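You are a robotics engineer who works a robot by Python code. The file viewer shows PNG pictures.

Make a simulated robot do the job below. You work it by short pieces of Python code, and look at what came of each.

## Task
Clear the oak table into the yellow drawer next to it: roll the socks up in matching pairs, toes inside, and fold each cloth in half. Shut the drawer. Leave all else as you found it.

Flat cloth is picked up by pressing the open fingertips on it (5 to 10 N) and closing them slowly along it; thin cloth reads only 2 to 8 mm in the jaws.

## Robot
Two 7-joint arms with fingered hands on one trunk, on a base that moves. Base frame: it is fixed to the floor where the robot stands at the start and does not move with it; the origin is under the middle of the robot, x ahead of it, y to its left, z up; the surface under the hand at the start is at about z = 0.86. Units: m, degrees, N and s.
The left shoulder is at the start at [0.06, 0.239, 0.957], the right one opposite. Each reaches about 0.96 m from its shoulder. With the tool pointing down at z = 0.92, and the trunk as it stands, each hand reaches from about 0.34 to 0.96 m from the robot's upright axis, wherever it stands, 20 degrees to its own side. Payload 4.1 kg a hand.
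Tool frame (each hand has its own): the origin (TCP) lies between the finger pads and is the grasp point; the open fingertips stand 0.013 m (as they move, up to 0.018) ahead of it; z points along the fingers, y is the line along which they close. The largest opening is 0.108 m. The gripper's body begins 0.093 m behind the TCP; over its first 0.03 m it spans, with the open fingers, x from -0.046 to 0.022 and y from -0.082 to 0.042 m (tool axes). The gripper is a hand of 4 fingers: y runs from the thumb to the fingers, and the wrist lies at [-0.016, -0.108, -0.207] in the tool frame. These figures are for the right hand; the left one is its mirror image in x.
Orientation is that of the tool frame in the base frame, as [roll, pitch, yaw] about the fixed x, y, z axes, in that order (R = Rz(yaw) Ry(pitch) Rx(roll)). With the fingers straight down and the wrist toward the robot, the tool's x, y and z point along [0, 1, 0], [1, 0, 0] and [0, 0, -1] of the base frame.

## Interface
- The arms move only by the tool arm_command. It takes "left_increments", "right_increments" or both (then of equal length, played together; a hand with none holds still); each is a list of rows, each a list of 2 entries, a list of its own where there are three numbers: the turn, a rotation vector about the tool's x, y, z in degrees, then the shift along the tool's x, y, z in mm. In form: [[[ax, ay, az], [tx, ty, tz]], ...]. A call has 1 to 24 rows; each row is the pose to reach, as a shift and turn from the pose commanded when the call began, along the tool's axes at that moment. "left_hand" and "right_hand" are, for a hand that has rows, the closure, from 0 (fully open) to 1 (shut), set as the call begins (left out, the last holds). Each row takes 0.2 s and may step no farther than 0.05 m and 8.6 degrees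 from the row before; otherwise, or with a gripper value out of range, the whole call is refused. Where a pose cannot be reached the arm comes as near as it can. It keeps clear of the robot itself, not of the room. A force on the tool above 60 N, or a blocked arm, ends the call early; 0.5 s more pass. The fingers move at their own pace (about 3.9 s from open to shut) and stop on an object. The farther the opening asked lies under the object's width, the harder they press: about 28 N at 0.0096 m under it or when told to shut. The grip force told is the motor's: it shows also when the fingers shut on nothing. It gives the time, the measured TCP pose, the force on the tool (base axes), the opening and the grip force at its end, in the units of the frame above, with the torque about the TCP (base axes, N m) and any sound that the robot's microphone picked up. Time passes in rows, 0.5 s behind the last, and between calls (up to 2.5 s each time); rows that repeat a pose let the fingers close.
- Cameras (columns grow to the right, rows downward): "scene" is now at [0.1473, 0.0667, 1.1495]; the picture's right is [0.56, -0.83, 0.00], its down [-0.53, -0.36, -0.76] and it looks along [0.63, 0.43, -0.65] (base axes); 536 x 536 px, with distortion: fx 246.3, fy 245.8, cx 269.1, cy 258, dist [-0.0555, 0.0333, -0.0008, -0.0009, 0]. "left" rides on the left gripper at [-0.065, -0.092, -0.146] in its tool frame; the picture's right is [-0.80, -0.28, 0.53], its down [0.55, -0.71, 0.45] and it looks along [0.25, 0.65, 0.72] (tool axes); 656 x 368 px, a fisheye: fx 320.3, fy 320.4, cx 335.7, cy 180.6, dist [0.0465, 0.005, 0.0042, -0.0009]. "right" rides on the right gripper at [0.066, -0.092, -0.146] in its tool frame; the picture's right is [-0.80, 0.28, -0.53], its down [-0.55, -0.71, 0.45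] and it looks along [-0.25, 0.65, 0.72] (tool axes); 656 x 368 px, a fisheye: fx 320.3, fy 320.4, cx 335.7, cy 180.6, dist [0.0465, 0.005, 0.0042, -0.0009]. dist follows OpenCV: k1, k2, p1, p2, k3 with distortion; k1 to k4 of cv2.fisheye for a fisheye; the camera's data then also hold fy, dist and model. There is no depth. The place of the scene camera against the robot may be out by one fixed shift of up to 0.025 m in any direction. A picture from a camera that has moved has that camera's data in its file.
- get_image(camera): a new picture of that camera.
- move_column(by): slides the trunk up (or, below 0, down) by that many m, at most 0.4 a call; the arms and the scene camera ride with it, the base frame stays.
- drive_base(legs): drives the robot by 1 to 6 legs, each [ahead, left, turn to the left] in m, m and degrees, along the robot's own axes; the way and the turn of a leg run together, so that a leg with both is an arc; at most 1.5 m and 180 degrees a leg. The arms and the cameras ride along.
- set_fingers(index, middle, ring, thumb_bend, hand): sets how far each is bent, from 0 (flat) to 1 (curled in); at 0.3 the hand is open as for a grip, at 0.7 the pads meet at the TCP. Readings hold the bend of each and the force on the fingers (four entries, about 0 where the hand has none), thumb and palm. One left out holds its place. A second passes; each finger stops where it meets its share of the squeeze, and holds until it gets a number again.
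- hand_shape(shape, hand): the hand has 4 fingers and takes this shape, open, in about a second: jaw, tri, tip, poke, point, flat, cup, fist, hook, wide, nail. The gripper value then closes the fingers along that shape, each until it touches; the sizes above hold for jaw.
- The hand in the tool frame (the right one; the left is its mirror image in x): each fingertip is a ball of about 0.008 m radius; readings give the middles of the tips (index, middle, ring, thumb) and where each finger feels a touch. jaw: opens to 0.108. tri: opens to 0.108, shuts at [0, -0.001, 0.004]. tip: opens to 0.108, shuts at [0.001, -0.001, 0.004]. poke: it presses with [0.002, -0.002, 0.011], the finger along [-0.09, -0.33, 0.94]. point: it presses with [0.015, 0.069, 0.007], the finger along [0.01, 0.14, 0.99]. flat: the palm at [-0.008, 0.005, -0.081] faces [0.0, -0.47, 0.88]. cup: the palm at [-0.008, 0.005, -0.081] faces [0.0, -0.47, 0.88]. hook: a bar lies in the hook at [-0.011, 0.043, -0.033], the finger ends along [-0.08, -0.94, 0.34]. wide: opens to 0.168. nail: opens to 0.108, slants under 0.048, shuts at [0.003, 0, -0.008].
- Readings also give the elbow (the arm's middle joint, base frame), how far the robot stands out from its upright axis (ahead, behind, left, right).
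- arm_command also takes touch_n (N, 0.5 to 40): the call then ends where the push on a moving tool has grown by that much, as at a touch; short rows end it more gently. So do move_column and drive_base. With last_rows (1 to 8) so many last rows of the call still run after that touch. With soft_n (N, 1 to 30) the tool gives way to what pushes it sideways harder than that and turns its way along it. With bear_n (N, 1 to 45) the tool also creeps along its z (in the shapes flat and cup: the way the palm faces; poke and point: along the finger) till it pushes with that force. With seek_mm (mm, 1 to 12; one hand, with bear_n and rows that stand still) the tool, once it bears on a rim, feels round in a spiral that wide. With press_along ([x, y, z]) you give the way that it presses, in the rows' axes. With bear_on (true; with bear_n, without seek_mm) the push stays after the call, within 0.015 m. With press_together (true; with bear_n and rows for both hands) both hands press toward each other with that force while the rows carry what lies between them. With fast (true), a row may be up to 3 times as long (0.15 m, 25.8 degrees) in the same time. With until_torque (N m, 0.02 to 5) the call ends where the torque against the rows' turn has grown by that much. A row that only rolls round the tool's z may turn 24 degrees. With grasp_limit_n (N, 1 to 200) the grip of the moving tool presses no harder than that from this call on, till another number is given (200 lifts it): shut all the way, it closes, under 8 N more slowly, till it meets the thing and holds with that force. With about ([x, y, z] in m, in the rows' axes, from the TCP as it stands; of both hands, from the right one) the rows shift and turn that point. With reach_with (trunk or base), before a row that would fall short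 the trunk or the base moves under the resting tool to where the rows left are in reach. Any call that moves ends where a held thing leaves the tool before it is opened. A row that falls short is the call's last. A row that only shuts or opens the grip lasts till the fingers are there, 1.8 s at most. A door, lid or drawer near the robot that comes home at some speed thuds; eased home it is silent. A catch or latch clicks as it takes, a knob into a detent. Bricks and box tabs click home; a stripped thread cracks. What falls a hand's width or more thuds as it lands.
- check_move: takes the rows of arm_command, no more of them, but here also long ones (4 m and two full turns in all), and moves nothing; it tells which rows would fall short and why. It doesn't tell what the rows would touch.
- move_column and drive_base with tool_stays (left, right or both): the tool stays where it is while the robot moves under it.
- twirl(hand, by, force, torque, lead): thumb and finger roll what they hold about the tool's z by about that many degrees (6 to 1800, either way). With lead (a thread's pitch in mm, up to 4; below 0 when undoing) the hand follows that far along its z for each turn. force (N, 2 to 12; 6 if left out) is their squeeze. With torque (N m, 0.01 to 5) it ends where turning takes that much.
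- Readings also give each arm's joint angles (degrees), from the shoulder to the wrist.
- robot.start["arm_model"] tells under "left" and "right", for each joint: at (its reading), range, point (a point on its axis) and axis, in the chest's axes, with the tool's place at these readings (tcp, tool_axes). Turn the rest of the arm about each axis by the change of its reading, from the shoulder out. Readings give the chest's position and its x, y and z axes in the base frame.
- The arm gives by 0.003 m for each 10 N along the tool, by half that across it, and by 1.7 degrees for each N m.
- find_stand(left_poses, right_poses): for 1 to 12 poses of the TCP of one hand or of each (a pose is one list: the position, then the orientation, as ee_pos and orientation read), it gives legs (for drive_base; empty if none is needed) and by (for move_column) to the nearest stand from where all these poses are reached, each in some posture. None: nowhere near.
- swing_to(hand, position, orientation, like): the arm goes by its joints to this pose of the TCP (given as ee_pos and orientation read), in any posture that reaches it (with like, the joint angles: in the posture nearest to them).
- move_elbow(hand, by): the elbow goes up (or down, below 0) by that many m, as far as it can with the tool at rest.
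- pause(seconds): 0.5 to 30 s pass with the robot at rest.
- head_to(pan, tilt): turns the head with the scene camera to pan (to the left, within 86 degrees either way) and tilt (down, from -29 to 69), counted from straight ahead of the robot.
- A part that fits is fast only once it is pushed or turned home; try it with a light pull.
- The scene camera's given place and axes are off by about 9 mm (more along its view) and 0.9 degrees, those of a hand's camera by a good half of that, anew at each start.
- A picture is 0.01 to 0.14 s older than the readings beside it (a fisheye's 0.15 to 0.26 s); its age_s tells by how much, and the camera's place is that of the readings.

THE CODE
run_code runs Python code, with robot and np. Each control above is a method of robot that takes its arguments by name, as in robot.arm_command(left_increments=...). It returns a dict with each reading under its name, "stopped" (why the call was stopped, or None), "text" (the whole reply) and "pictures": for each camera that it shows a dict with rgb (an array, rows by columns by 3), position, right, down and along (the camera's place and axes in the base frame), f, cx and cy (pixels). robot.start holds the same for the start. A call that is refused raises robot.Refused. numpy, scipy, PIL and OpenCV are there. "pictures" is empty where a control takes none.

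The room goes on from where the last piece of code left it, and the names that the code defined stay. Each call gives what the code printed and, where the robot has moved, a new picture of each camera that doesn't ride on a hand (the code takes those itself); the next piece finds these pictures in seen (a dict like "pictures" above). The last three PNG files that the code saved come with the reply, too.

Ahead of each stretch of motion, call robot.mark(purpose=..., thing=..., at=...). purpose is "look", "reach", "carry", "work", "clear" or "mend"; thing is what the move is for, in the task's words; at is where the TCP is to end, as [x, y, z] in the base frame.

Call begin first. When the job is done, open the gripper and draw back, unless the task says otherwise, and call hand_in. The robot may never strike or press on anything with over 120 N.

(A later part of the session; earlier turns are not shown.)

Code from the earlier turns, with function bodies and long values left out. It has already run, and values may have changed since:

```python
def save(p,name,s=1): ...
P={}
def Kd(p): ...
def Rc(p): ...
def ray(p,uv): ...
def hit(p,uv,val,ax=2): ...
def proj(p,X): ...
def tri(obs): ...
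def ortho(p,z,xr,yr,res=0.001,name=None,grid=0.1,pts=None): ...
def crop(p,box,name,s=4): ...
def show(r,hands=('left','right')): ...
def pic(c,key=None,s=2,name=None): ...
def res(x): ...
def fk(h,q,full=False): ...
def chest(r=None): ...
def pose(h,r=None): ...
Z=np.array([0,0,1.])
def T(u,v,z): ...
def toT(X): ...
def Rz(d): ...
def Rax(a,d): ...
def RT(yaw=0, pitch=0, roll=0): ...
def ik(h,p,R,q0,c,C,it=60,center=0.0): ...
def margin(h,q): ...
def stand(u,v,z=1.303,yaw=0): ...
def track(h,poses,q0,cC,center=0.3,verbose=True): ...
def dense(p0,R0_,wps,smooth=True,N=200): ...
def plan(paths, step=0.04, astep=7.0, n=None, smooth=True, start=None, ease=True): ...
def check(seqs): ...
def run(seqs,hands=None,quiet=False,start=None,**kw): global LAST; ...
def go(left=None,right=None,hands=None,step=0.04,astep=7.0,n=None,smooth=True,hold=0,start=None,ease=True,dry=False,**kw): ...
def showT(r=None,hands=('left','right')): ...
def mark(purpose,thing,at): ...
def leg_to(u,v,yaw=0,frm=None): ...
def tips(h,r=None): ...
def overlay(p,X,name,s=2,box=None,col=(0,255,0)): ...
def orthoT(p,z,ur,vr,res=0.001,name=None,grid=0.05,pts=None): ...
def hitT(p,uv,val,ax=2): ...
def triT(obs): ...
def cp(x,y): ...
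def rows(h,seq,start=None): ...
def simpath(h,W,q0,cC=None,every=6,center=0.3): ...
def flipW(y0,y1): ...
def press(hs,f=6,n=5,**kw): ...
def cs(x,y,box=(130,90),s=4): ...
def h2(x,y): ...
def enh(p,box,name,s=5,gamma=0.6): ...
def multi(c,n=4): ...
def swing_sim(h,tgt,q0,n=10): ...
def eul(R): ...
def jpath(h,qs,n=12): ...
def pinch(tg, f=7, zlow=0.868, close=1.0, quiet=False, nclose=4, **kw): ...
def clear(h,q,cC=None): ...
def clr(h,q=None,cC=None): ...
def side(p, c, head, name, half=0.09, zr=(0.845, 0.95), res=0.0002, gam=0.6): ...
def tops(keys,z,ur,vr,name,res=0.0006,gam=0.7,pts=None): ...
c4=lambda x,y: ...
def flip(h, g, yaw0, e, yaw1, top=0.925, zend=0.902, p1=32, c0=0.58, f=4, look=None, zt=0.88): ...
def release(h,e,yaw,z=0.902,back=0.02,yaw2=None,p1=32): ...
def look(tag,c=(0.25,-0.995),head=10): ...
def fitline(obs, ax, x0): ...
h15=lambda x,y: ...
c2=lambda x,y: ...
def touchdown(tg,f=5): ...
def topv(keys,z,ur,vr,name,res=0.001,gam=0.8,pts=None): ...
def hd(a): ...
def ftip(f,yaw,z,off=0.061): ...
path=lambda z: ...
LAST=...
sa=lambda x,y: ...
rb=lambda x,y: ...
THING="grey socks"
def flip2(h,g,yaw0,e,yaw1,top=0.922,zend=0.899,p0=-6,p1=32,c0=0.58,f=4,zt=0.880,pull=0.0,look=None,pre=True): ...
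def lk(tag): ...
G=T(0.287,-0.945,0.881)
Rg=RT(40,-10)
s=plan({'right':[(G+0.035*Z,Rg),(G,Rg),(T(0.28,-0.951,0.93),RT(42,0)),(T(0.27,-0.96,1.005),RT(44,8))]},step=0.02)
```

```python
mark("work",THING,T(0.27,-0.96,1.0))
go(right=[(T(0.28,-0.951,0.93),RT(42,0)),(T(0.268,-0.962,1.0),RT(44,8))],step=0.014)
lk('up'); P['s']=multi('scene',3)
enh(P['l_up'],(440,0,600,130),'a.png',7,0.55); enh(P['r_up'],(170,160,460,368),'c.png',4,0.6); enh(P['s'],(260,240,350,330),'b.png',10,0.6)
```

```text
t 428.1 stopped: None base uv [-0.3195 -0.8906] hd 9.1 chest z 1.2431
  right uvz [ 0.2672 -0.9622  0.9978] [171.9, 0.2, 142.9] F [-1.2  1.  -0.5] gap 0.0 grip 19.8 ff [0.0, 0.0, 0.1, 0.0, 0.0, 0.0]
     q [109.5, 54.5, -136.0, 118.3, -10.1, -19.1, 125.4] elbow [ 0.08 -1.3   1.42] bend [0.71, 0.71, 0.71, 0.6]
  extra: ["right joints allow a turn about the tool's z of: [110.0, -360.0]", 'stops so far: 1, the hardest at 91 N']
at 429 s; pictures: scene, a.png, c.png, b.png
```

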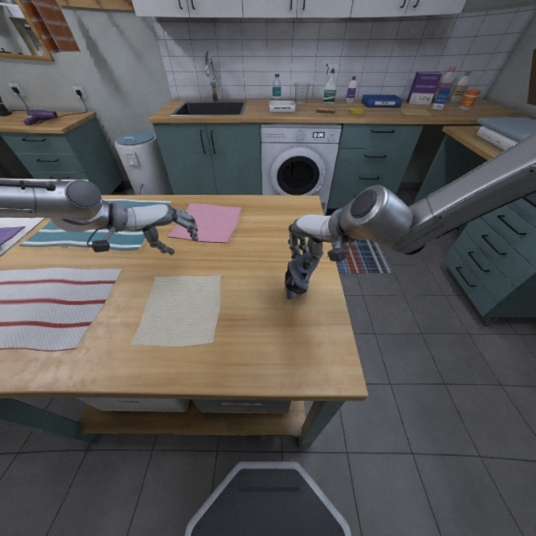

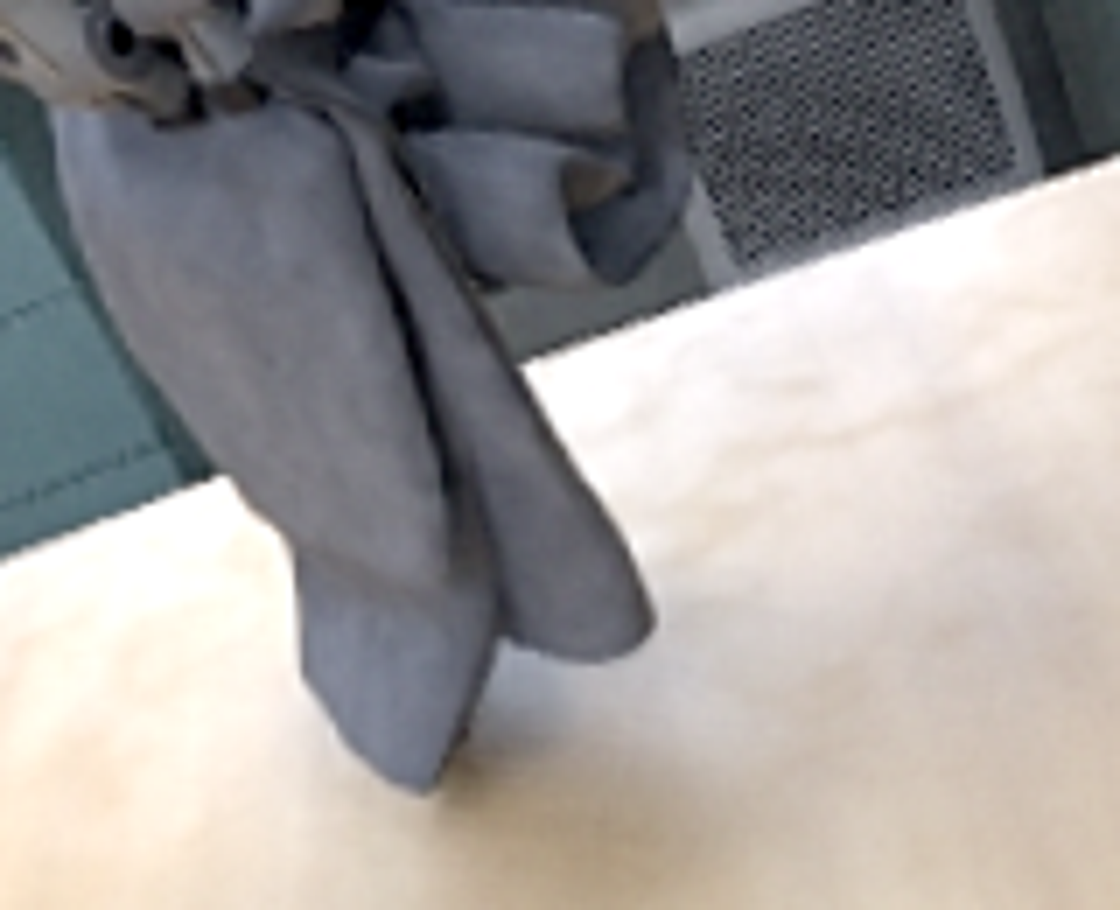

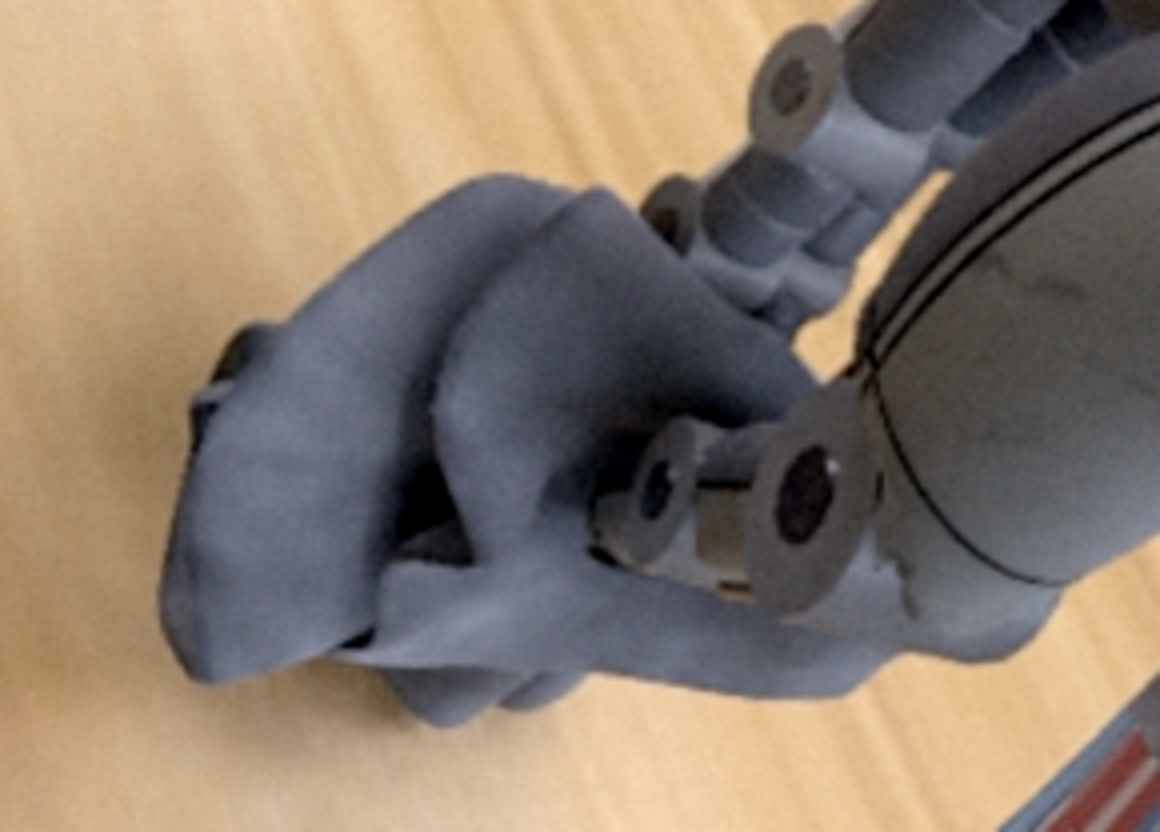

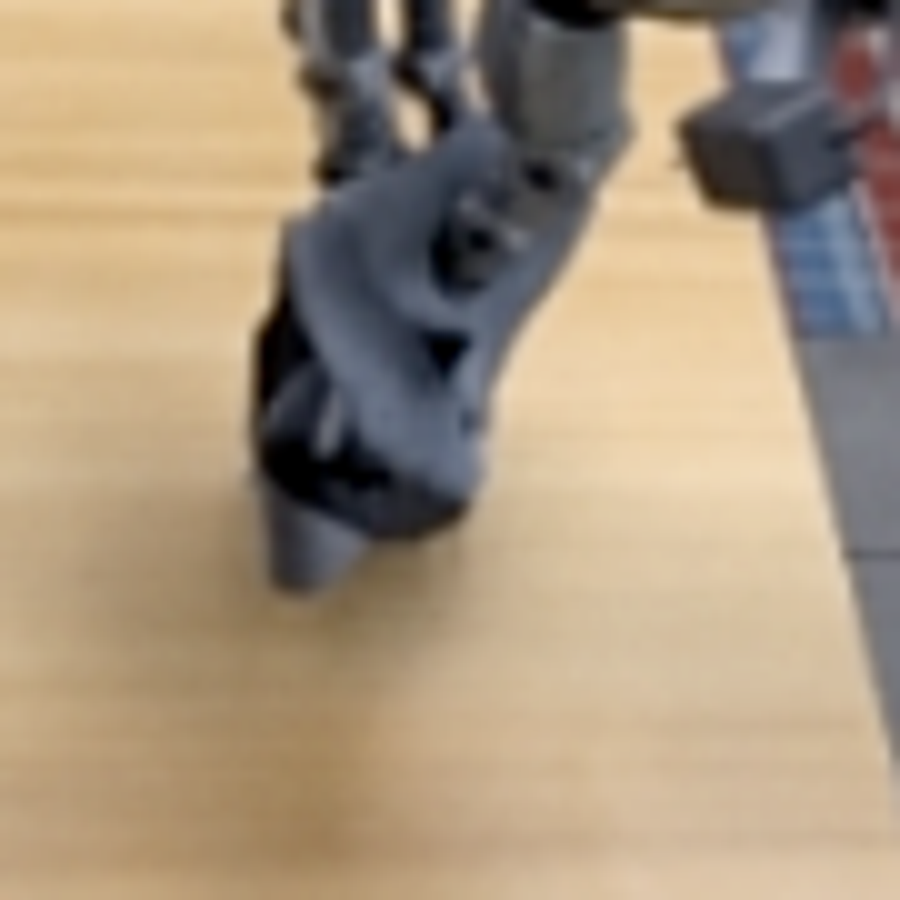

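```python
print(hitT(P['l_up'],[[440+425/7,790/7]],0.862))
p0=np.array([0.268,-0.962]); d=hd(42)
W=[(T(*(p0+0.05*d),0.996),RT(43,6)),(T(*(p0+0.095*d),0.972),RT(42,4)),(T(*(p0+0.13*d),0.94),RT(42,6))]
s=plan({'right':W},step=0.016)
if 'every row' in check(s):
    mark("work",THING,W[-1][0]); run(s)
    lk('a'); P['s']=multi('scene',3)
    enh(P['l_a'],(390,40,560,180),'a.png',7,0.55); enh(P['r_a'],(170,160,460,368),'c.png',4,0.6); enh(P['s'],(240,220,330,310),'b.png',10,0.6)
```

```text
[[ 0.2824 -0.9357  0.862 ]]
check: every row is in reach
right fingertips at the last pose, as now bent (base frame): [[0.986, -0.779, 0.937], [1.001, -0.787, 0.936], [1.016, -0.801, 0.94], [0.98, -0.804, 0.934]]
t 431.9 stopped: None base uv [-0.3195 -0.8906] hd 9.1 chest z 1.2431
  right uvz [ 0.3643 -0.8738  0.9408] [173.8, 0.1, 141.3] F [-1.4  0.3 -1.4] gap 0.0 grip 20.0 ff [0.0, 0.0, 0.1, 0.1, 0.2, 0.0]
     q [102.6, 35.3, -131.1, 93.7, 1.7, -12.6, 124.1] elbow [ 0.14 -1.19  1.36] bend [0.71, 0.71, 0.71, 0.6]
  extra: ["right joints allow a turn about the tool's z of: [170.0, -110.0]", 'stops so far: 1, the hardest at 91 N']
at 432 s; pictures: scene, a.png, c.png, b.png
```

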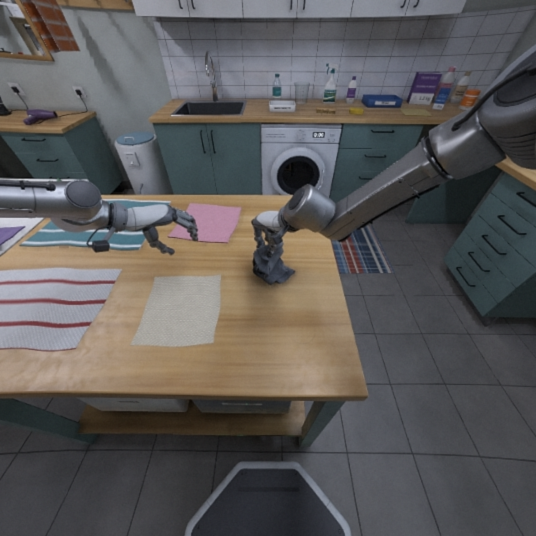

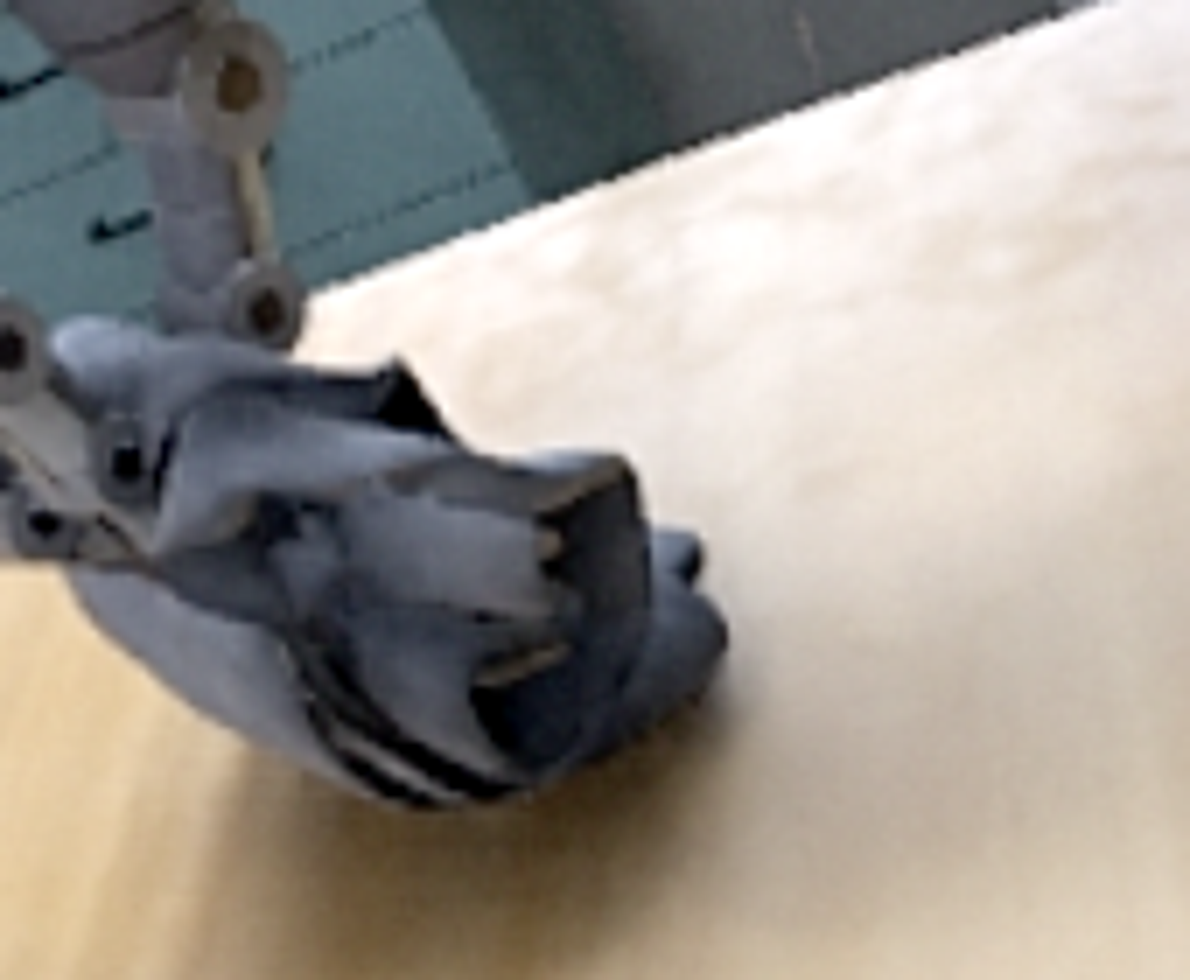

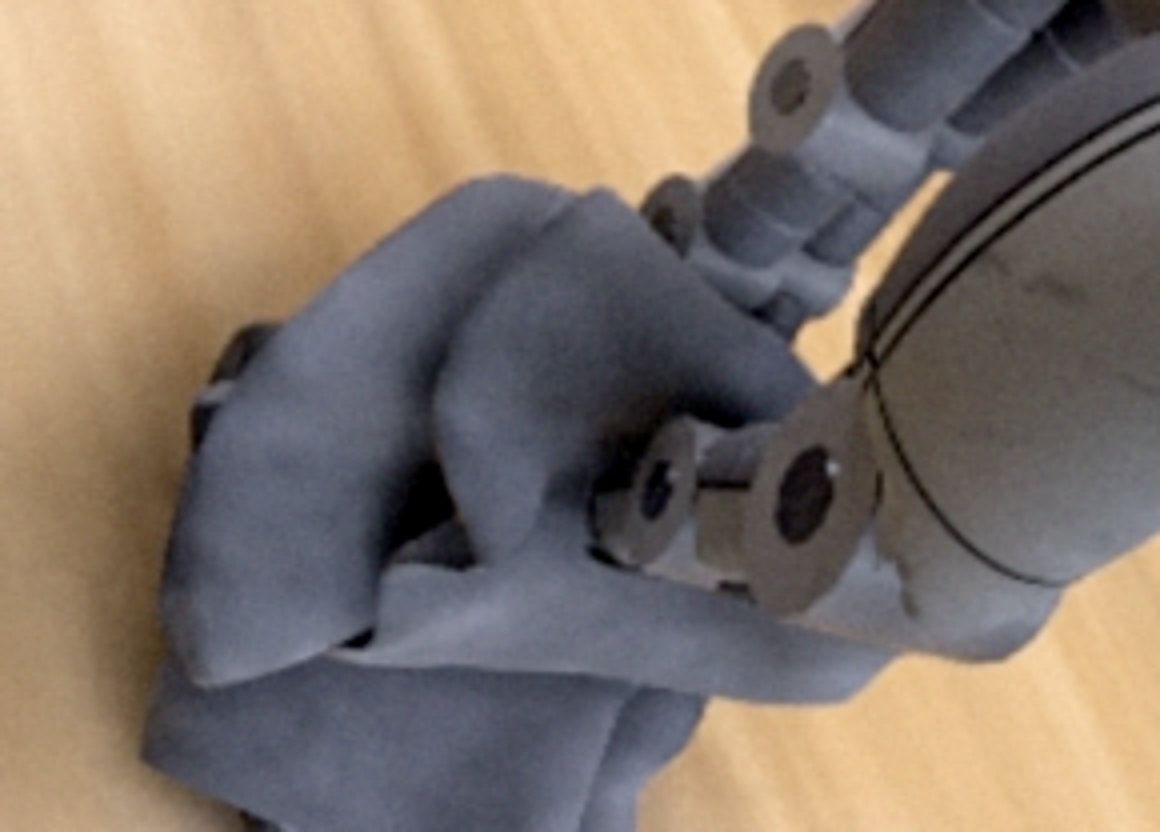

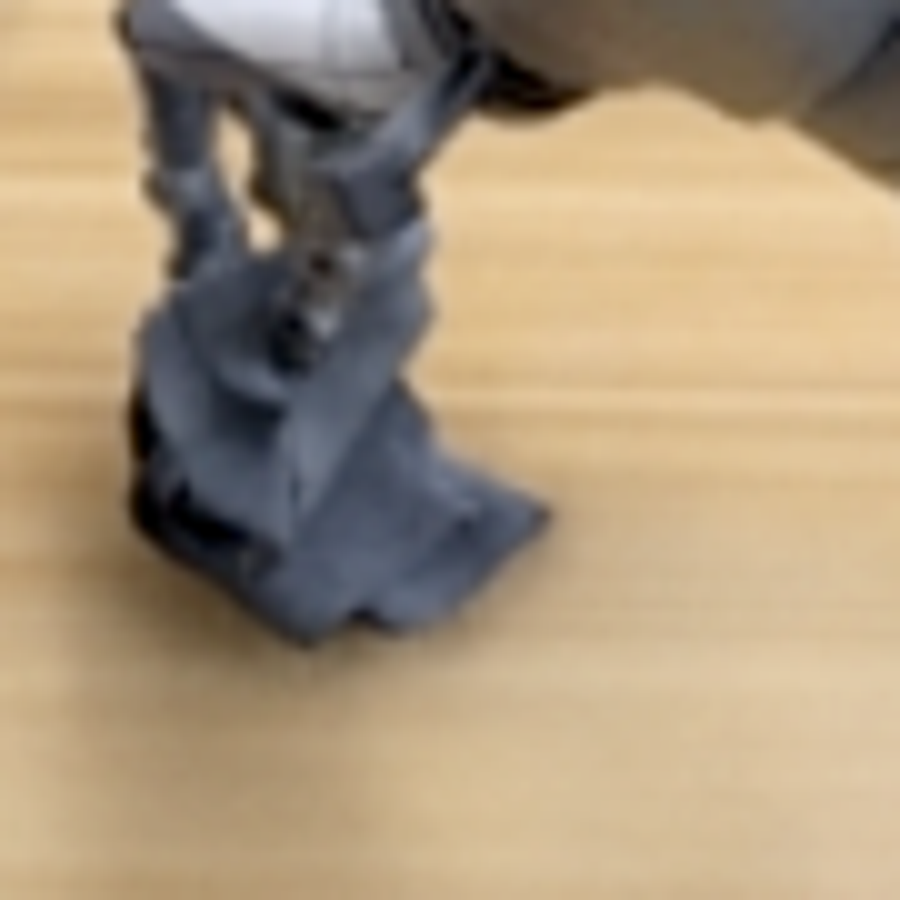

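```python
print(hitT(P['s'],[[240+310/10,220+640/10],[240+545/10,220+515/10],[240+400/10,220+630/10],[240+475/10,220+515/10]],0.864))
p0=toT(pose('right')[0])[:2]; d=hd(42)
W=[(T(*(p0-0.02*d),0.934),RT(42,16)),(T(*(p0-0.045*d),0.92),RT(42,27)),(T(*(p0-0.062*d),0.906),RT(42,33))]
s=plan({'right':W},step=0.011,astep=4.5)
q=simpath('right',[pose('right')]+W,LAST['right_joint angles'],every=0); print(clr('right',q))
if 'every row' in check(s):
    mark("work",THING,W[-1][0]); run(s); print(clr('right'))
    lk('a'); P['s']=multi('scene',3)
    enh(P['l_a'],(410,60,570,190),'a.png',7,0.55); enh(P['r_a'],(170,160,460,368),'c.png',4,0.6); enh(P['s'],(240,220,330,310),'b.png',10,0.6)
```

```text
[[ 0.2937 -0.8937  0.864 ]
 [ 0.3424 -0.9659  0.864 ]
 [ 0.2974 -0.9201  0.864 ]
 [ 0.3424 -0.9445  0.864 ]]
right worst err 0.000 min margin 35
elbow [-0.03 -1.33  1.  ] fore [ 0.14 -1.04  0.97] cap [ 0.11 -1.03  0.94] j7 [ 0.18 -1.06  1.02] cam [ 0.16 -0.97  0.98]
check: every row is in reach
right fingertips at the last pose, as now bent (base frame): [[0.948, -0.825, 0.903], [0.963, -0.834, 0.903], [0.977, -0.849, 0.906], [0.945, -0.849, 0.889]]
t 434.1 stopped: None base uv [-0.3195 -0.8906] hd 9.1 chest z 1.2426
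  right uvz [ 0.3184 -0.9161  0.9065] [147.1, 0.1, 140.8] F [ 0.1  1.3 -0.1] gap 0.0 grip 20.1 ff [0.0, 0.0, 0.0, 0.0, 0.0, 0.1]
     q [68.9, 50.6, -104.8, 100.7, -44.7, -31.2, 131.3] elbow [ 0.08 -1.34  1.19] bend [0.7, 0.7, 0.71, 0.6]
  extra: ["right joints allow a turn about the tool's z of: [130.0, -10.0]", 'stops so far: 1, the hardest at 91 N']
elbow [ 0.08 -1.34  1.19] fore [ 0.19 -1.11  0.98] cap [ 0.2  -1.14  0.94] j7 [ 0.18 -1.07  1.02] cam [ 0.16 -0.97  0.98]
at 434 s; pictures: scene, a.png, c.png, b.png
```

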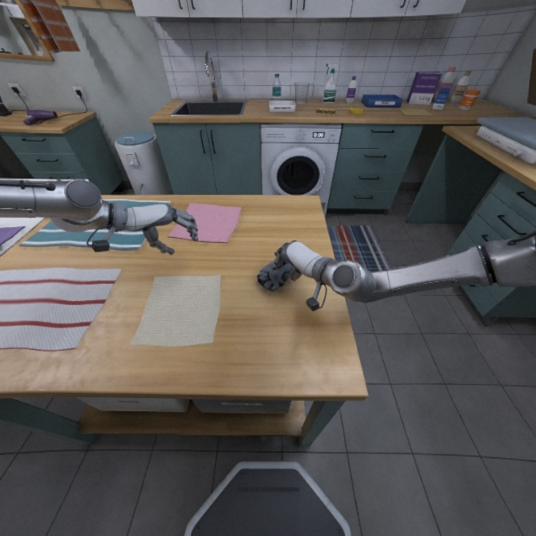

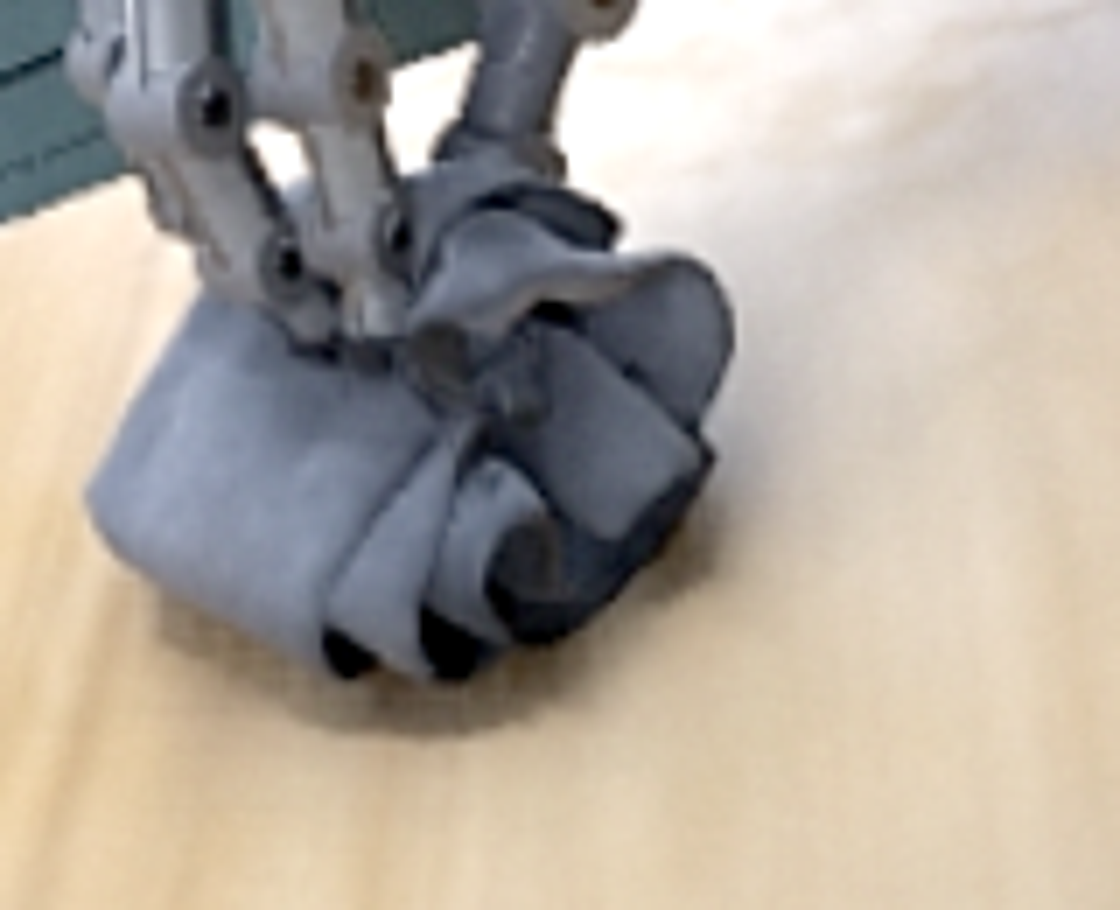

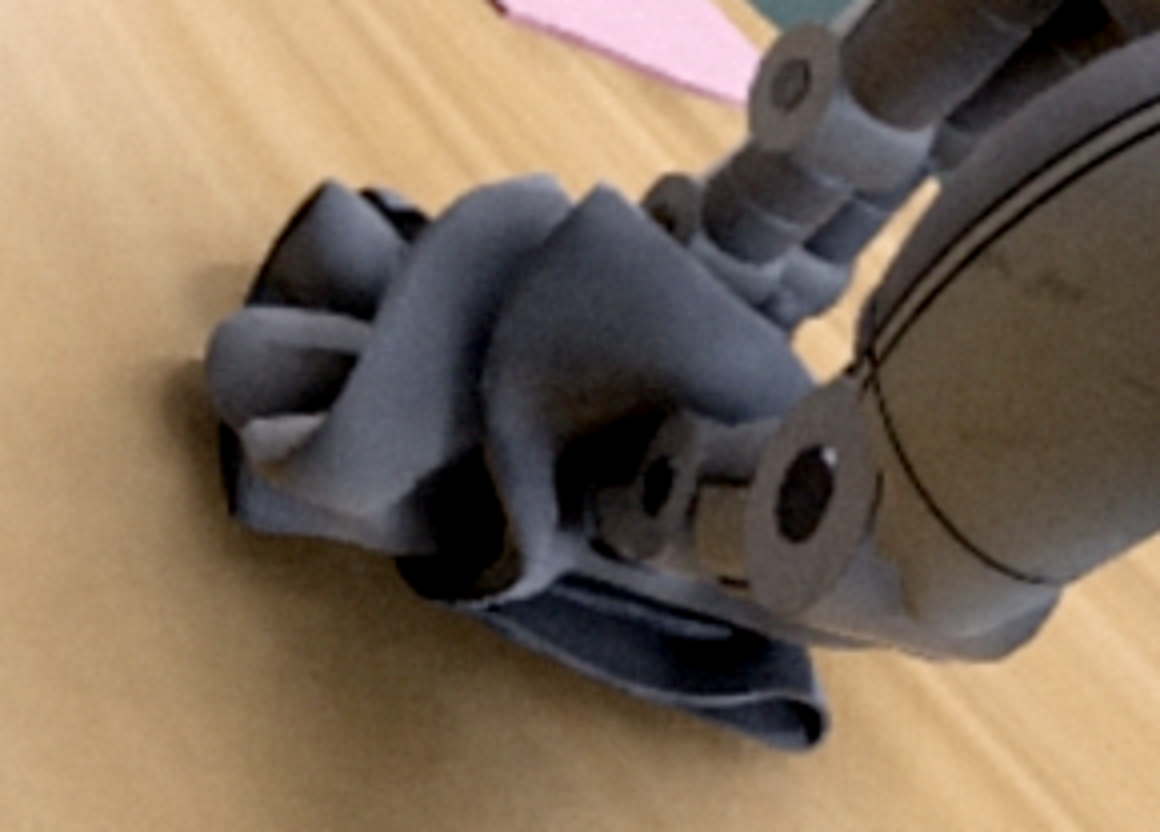

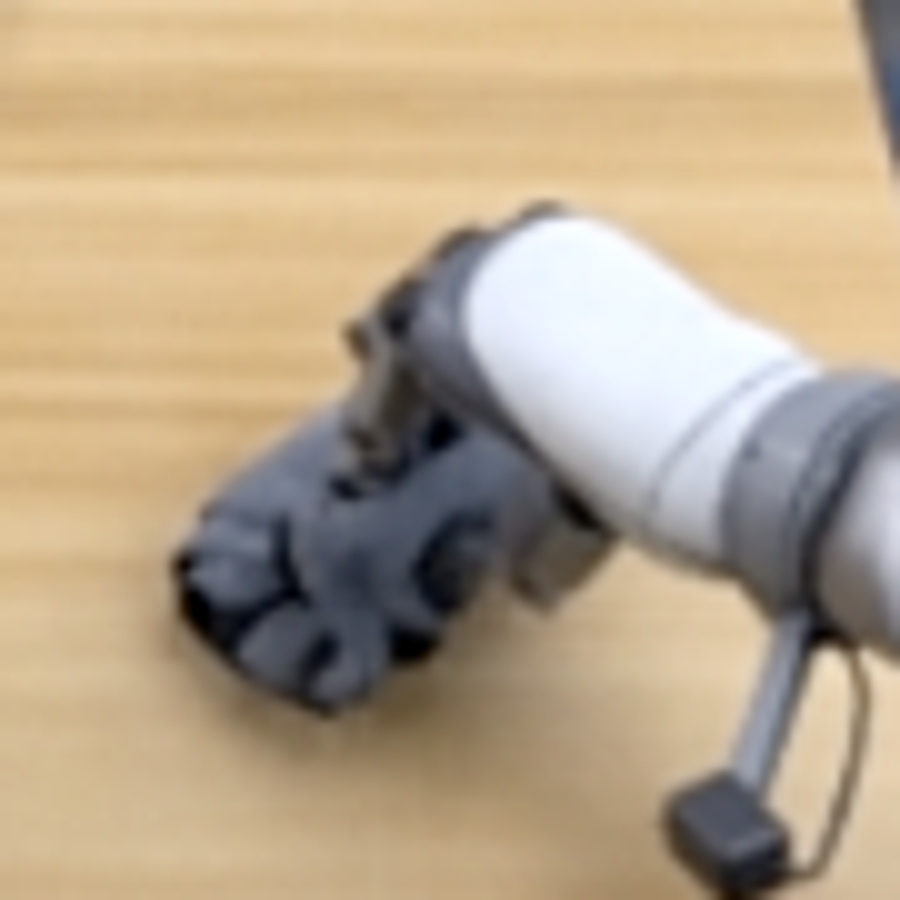

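```python
p0=toT(pose('right')[0])[:2]; d=hd(42)
mark("clear",THING,T(*(p0+0.01*d),0.95))
go(right=[(T(*(p0-0.002*d),0.908),RT(42,29))],hands={'right':0.72},n=3,quiet=True)
go(right=[(T(*(p0-0.004*d),0.935),RT(42,16)),(T(*(p0+0.012*d),0.955),RT(42,0))],hands={'right':0.3},step=0.012)
P['r']=multi('right',3); P['l']=multi('left',4); P['s']=multi('scene',3)
enh(P['r'],(170,160,460,368),'a.png',4,0.6); enh(P['l'],(410,60,570,190),'c.png',7,0.55)
tops(['r','s'],0.885,(0.22,0.42),(-1.01,-0.80),'b.png',res=0.00032)
```

```text
t 437.6 stopped: None base uv [-0.3195 -0.8906] hd 9.1 chest z 1.2425
  right uvz [ 0.3275 -0.9065  0.9551] [-179.8, -0.1, 141.1] F [-0.8 -0.3 -2.1] gap 0.076 grip 0.1 ff [0.0, 0.0, 0.0, 0.0, 0.0, 0.1]
     q [109.9, 37.4, -137.5, 101.9, 8.8, -10.6, 121.3] elbow [ 0.12 -1.2   1.4 ] bend [0.42, 0.42, 0.42, 0.42]
  extra: ["right joints allow a turn about the tool's z of: [80.0, -360.0]", 'stops so far: 1, the hardest at 91 N']
at 438 s; pictures: scene, a.png, c.png, b.png
```

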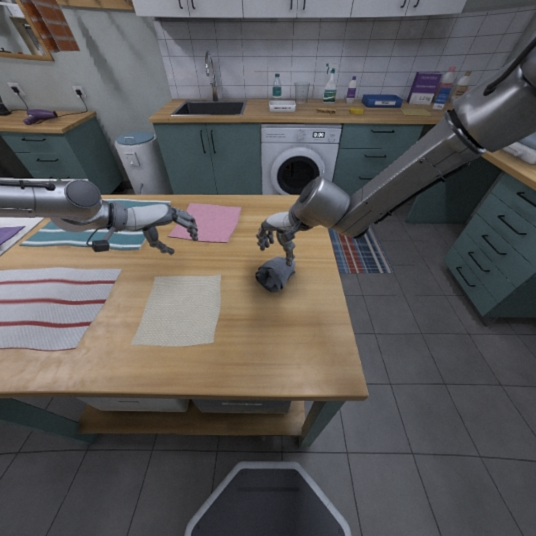

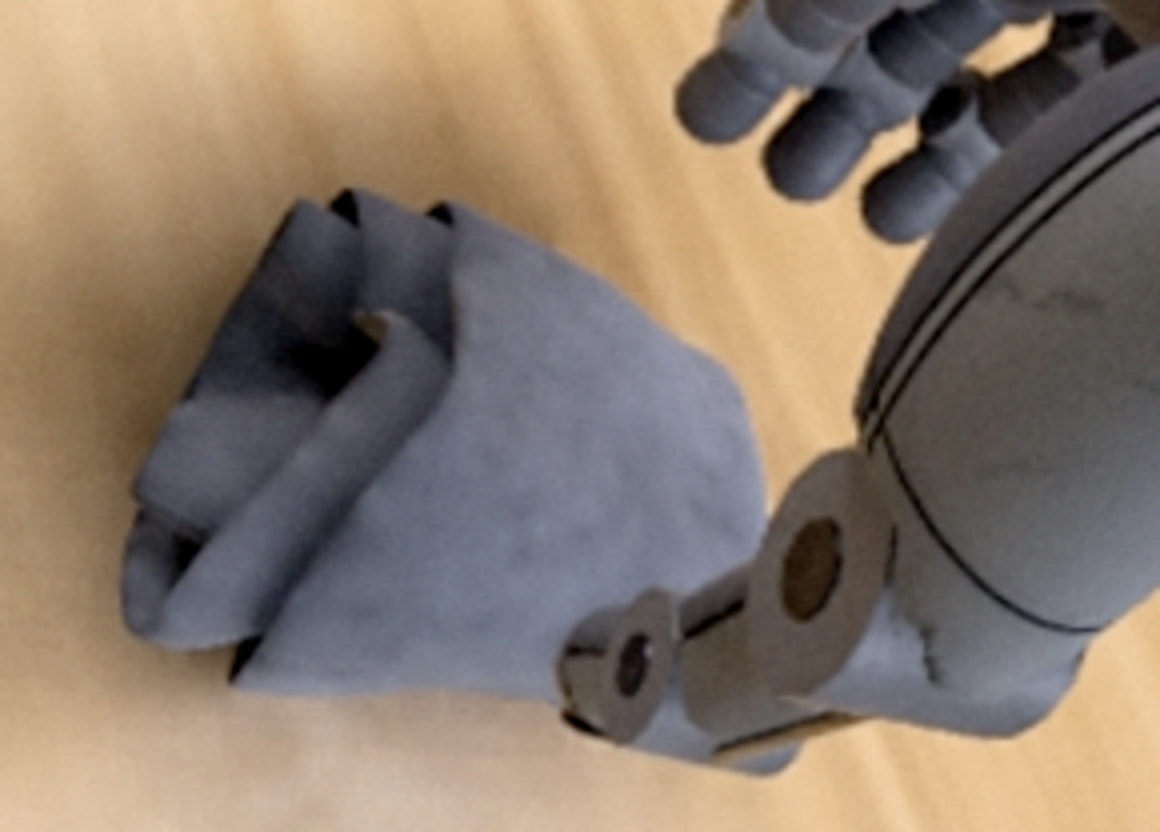

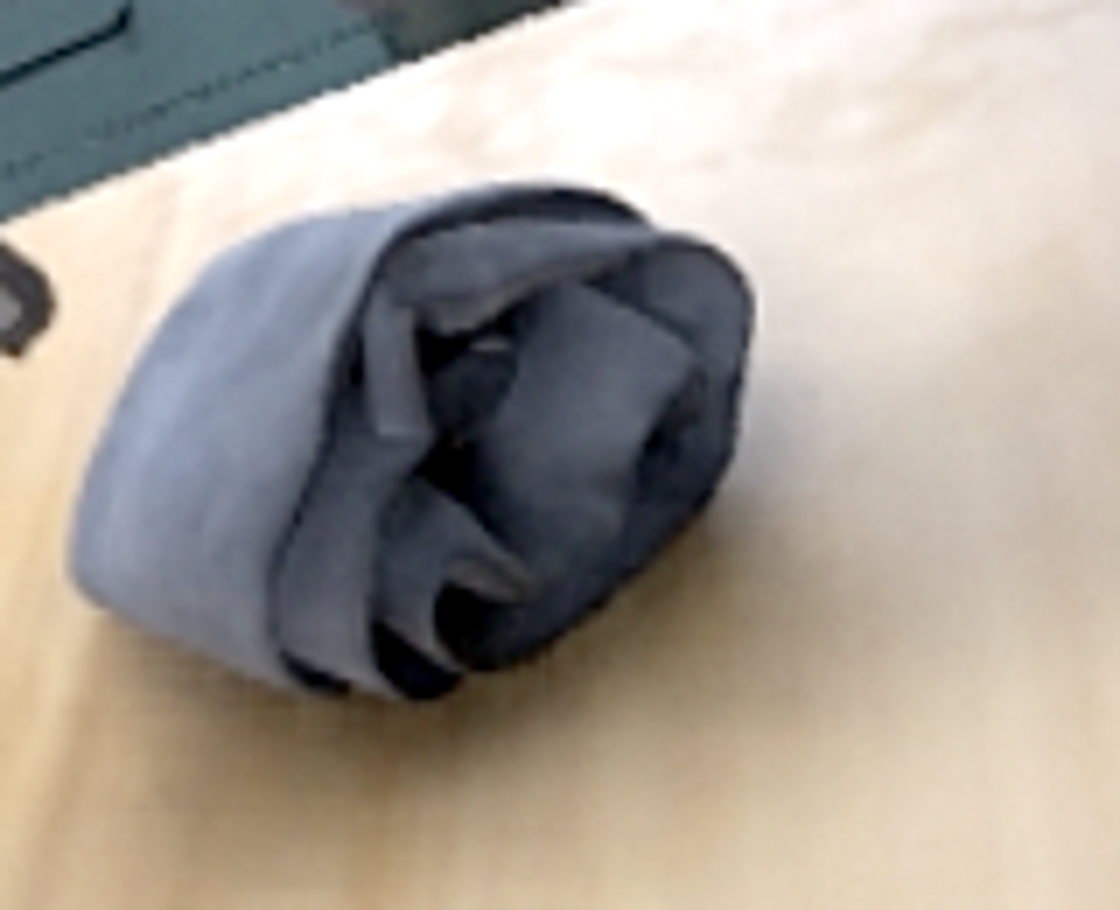

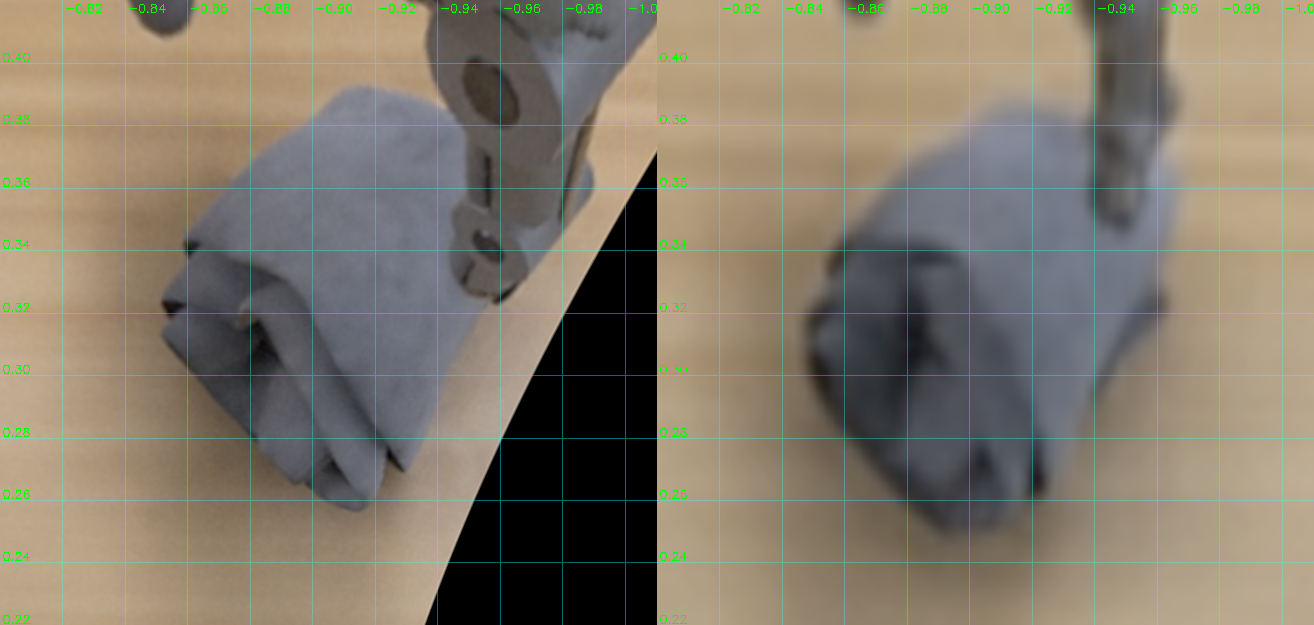

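```python
G=T(0.329,-0.910,0.8735); Rg=RT(45,0)
mark("reach",THING,G)
W=[(G+0.055*Z,Rg),(G+0.012*Z,Rg)]
s=plan({'right':W},step=0.011)
if 'every row' in check(s):
    run(s,hands={'right':0.05},quiet=True)
    lk('a'); enh(P['l_a'],(400,50,570,190),'a.png',7,0.55); enh(P['r_a'],(170,130,460,368),'c.png',4,0.6)
    tp=toT(tips('right')); print(np.round(tp,3)); showT(LAST,['right'])
```

```text
check: every row is in reach
right fingertips at the last pose, as now bent (base frame): [[0.984, -0.786, 0.881], [0.999, -0.797, 0.881], [1.013, -0.806, 0.886], [0.941, -0.868, 0.882]]
[[ 0.364 -0.864  0.881]
 [ 0.378 -0.878  0.881]
 [ 0.39  -0.89   0.885]
 [ 0.292 -0.957  0.883]]
t 440.2 stopped: None base uv [-0.3195 -0.8906] hd 9.1 chest z 1.2425
  right uvz [ 0.3289 -0.9115  0.8854] [-179.9, 0.2, 143.7] F [-1.4  0.3  0.1] gap 0.1031 grip 0.0 ff [0.0, 0.1, 0.1, 0.1, 0.0, 0.0]
     q [99.0, 36.3, -133.5, 96.6, 4.8, -12.3, 116.5] elbow [ 0.14 -1.21  1.33] bend [0.32, 0.32, 0.32, 0.3]
  extra: ["right joints allow a turn about the tool's z of: [170.0, -120.0]", 'stops so far: 1, the hardest at 91 N']
at 440 s; pictures: scene, a.png, c.png
```

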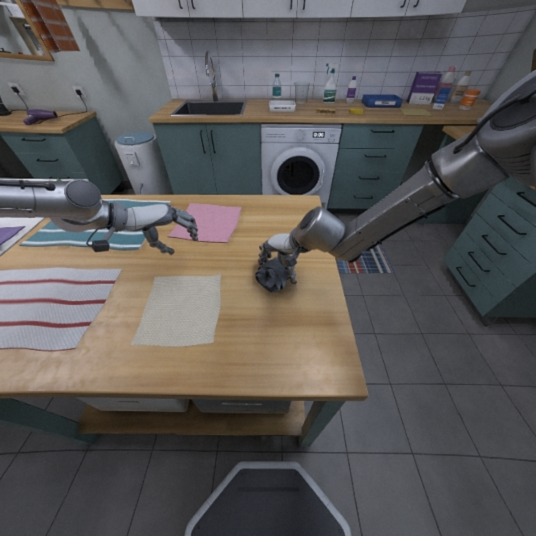

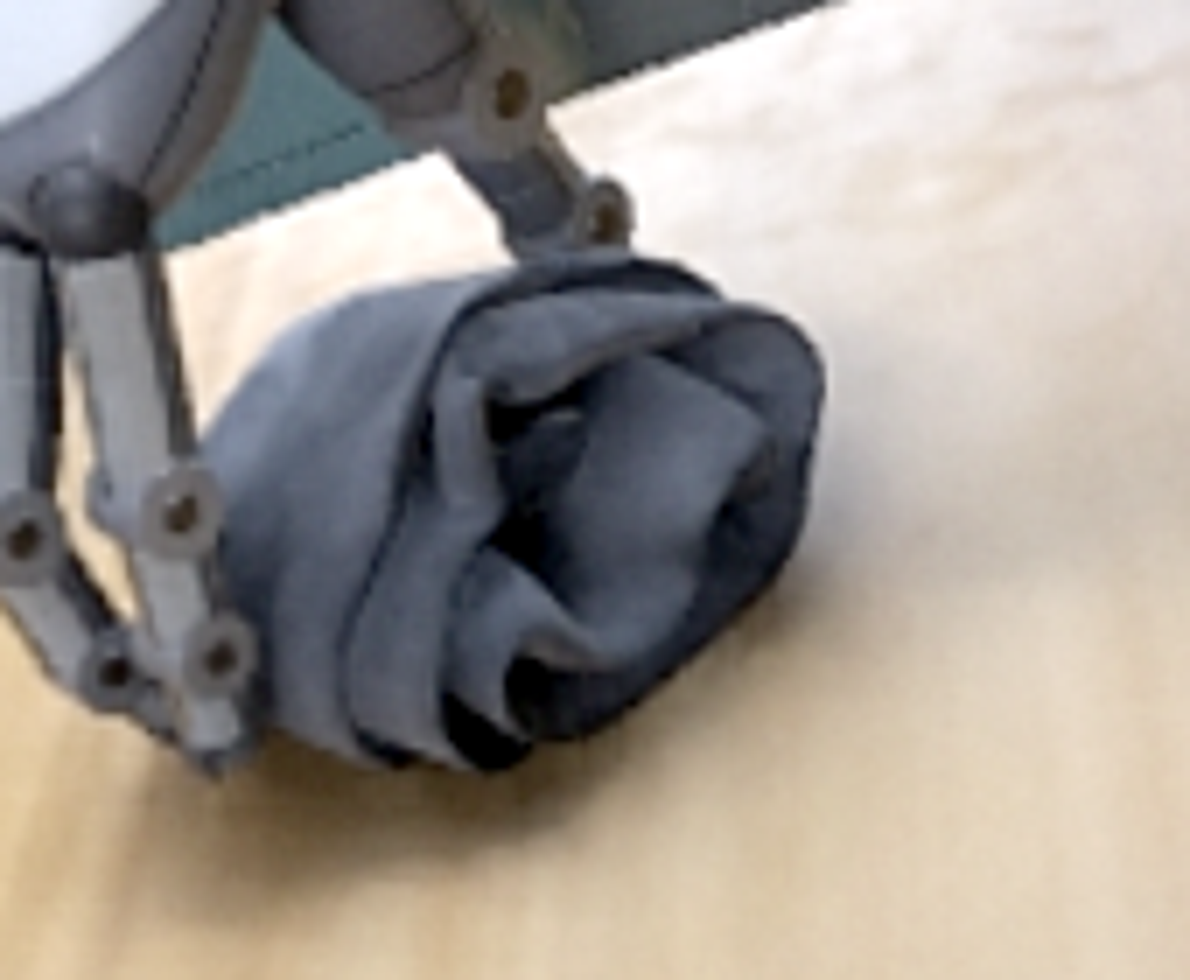

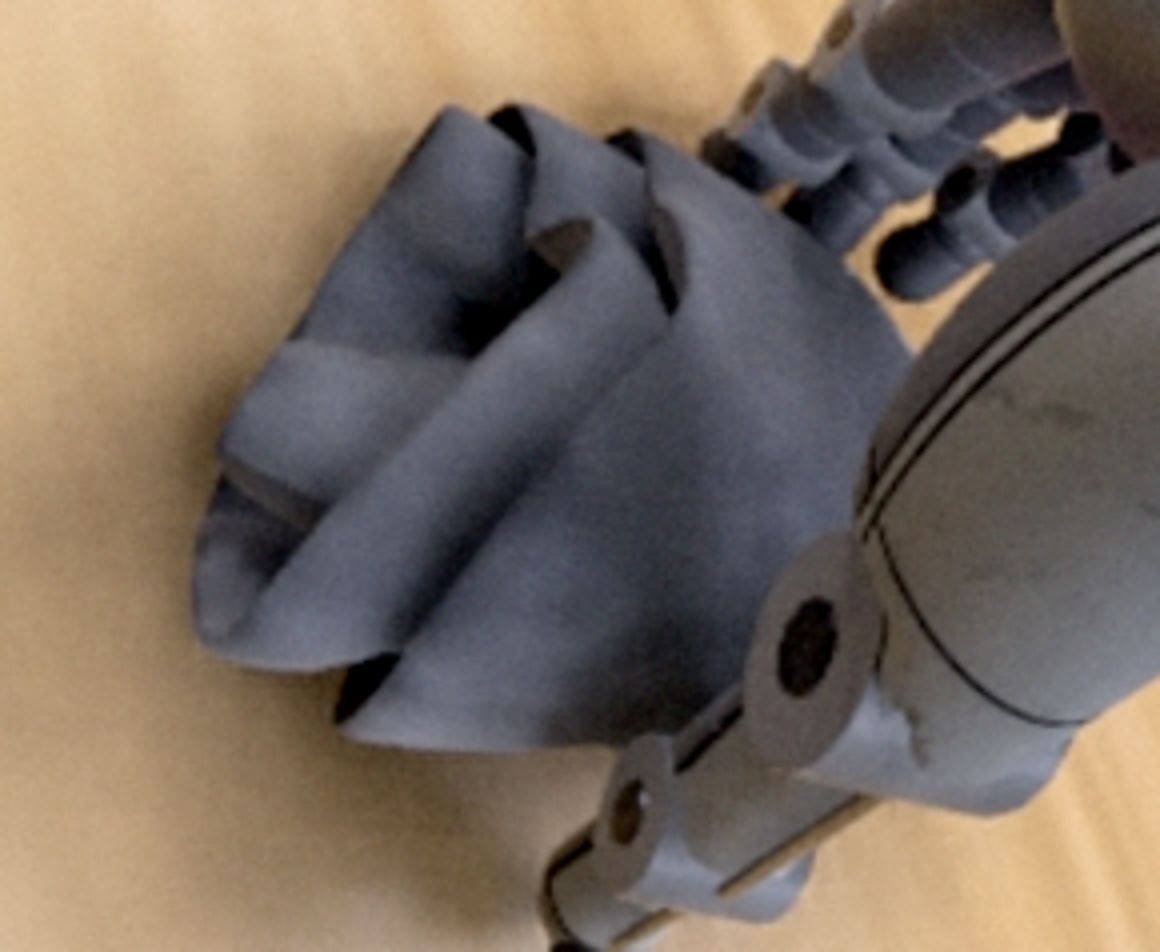

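```python
G=T(0.328,-0.911,0.8735)
go(right=[(G,Rg)],step=0.006,quiet=True)
go(right=[(G,Rg)],n=1,hold=10,hands={'right':0.8})
lk('a'); enh(P['l_a'],(400,50,570,190),'a.png',7,0.55); enh(P['r_a'],(170,130,460,368),'c.png',4,0.6)
```

```text
t 443.9 stopped: None base uv [-0.3195 -0.8906] hd 9.1 chest z 1.2426
  right uvz [ 0.3277 -0.9107  0.8738] [179.8, -0.1, 144.2] F [ 0.2 -0.5  0.6] gap 0.0162 grip 2.1 ff [0.0, 0.1, 0.1, 0.0, 0.0, 0.0]
     q [96.8, 36.4, -132.2, 95.6, 3.9, -12.4, 115.7] elbow [ 0.14 -1.21  1.32] bend [0.67, 0.67, 0.69, 0.62]
  extra: ['left_mean force: [-1.38, 0.57, 1.65]', 'right_mean force: [-0.19, -0.54, -0.14]', "right joints allow a turn about the tool's z of: [170.0, -120.0]", 'stops so far: 1, the hardest at 91 N']
at 445 s; pictures: scene, a.png, c.png
```

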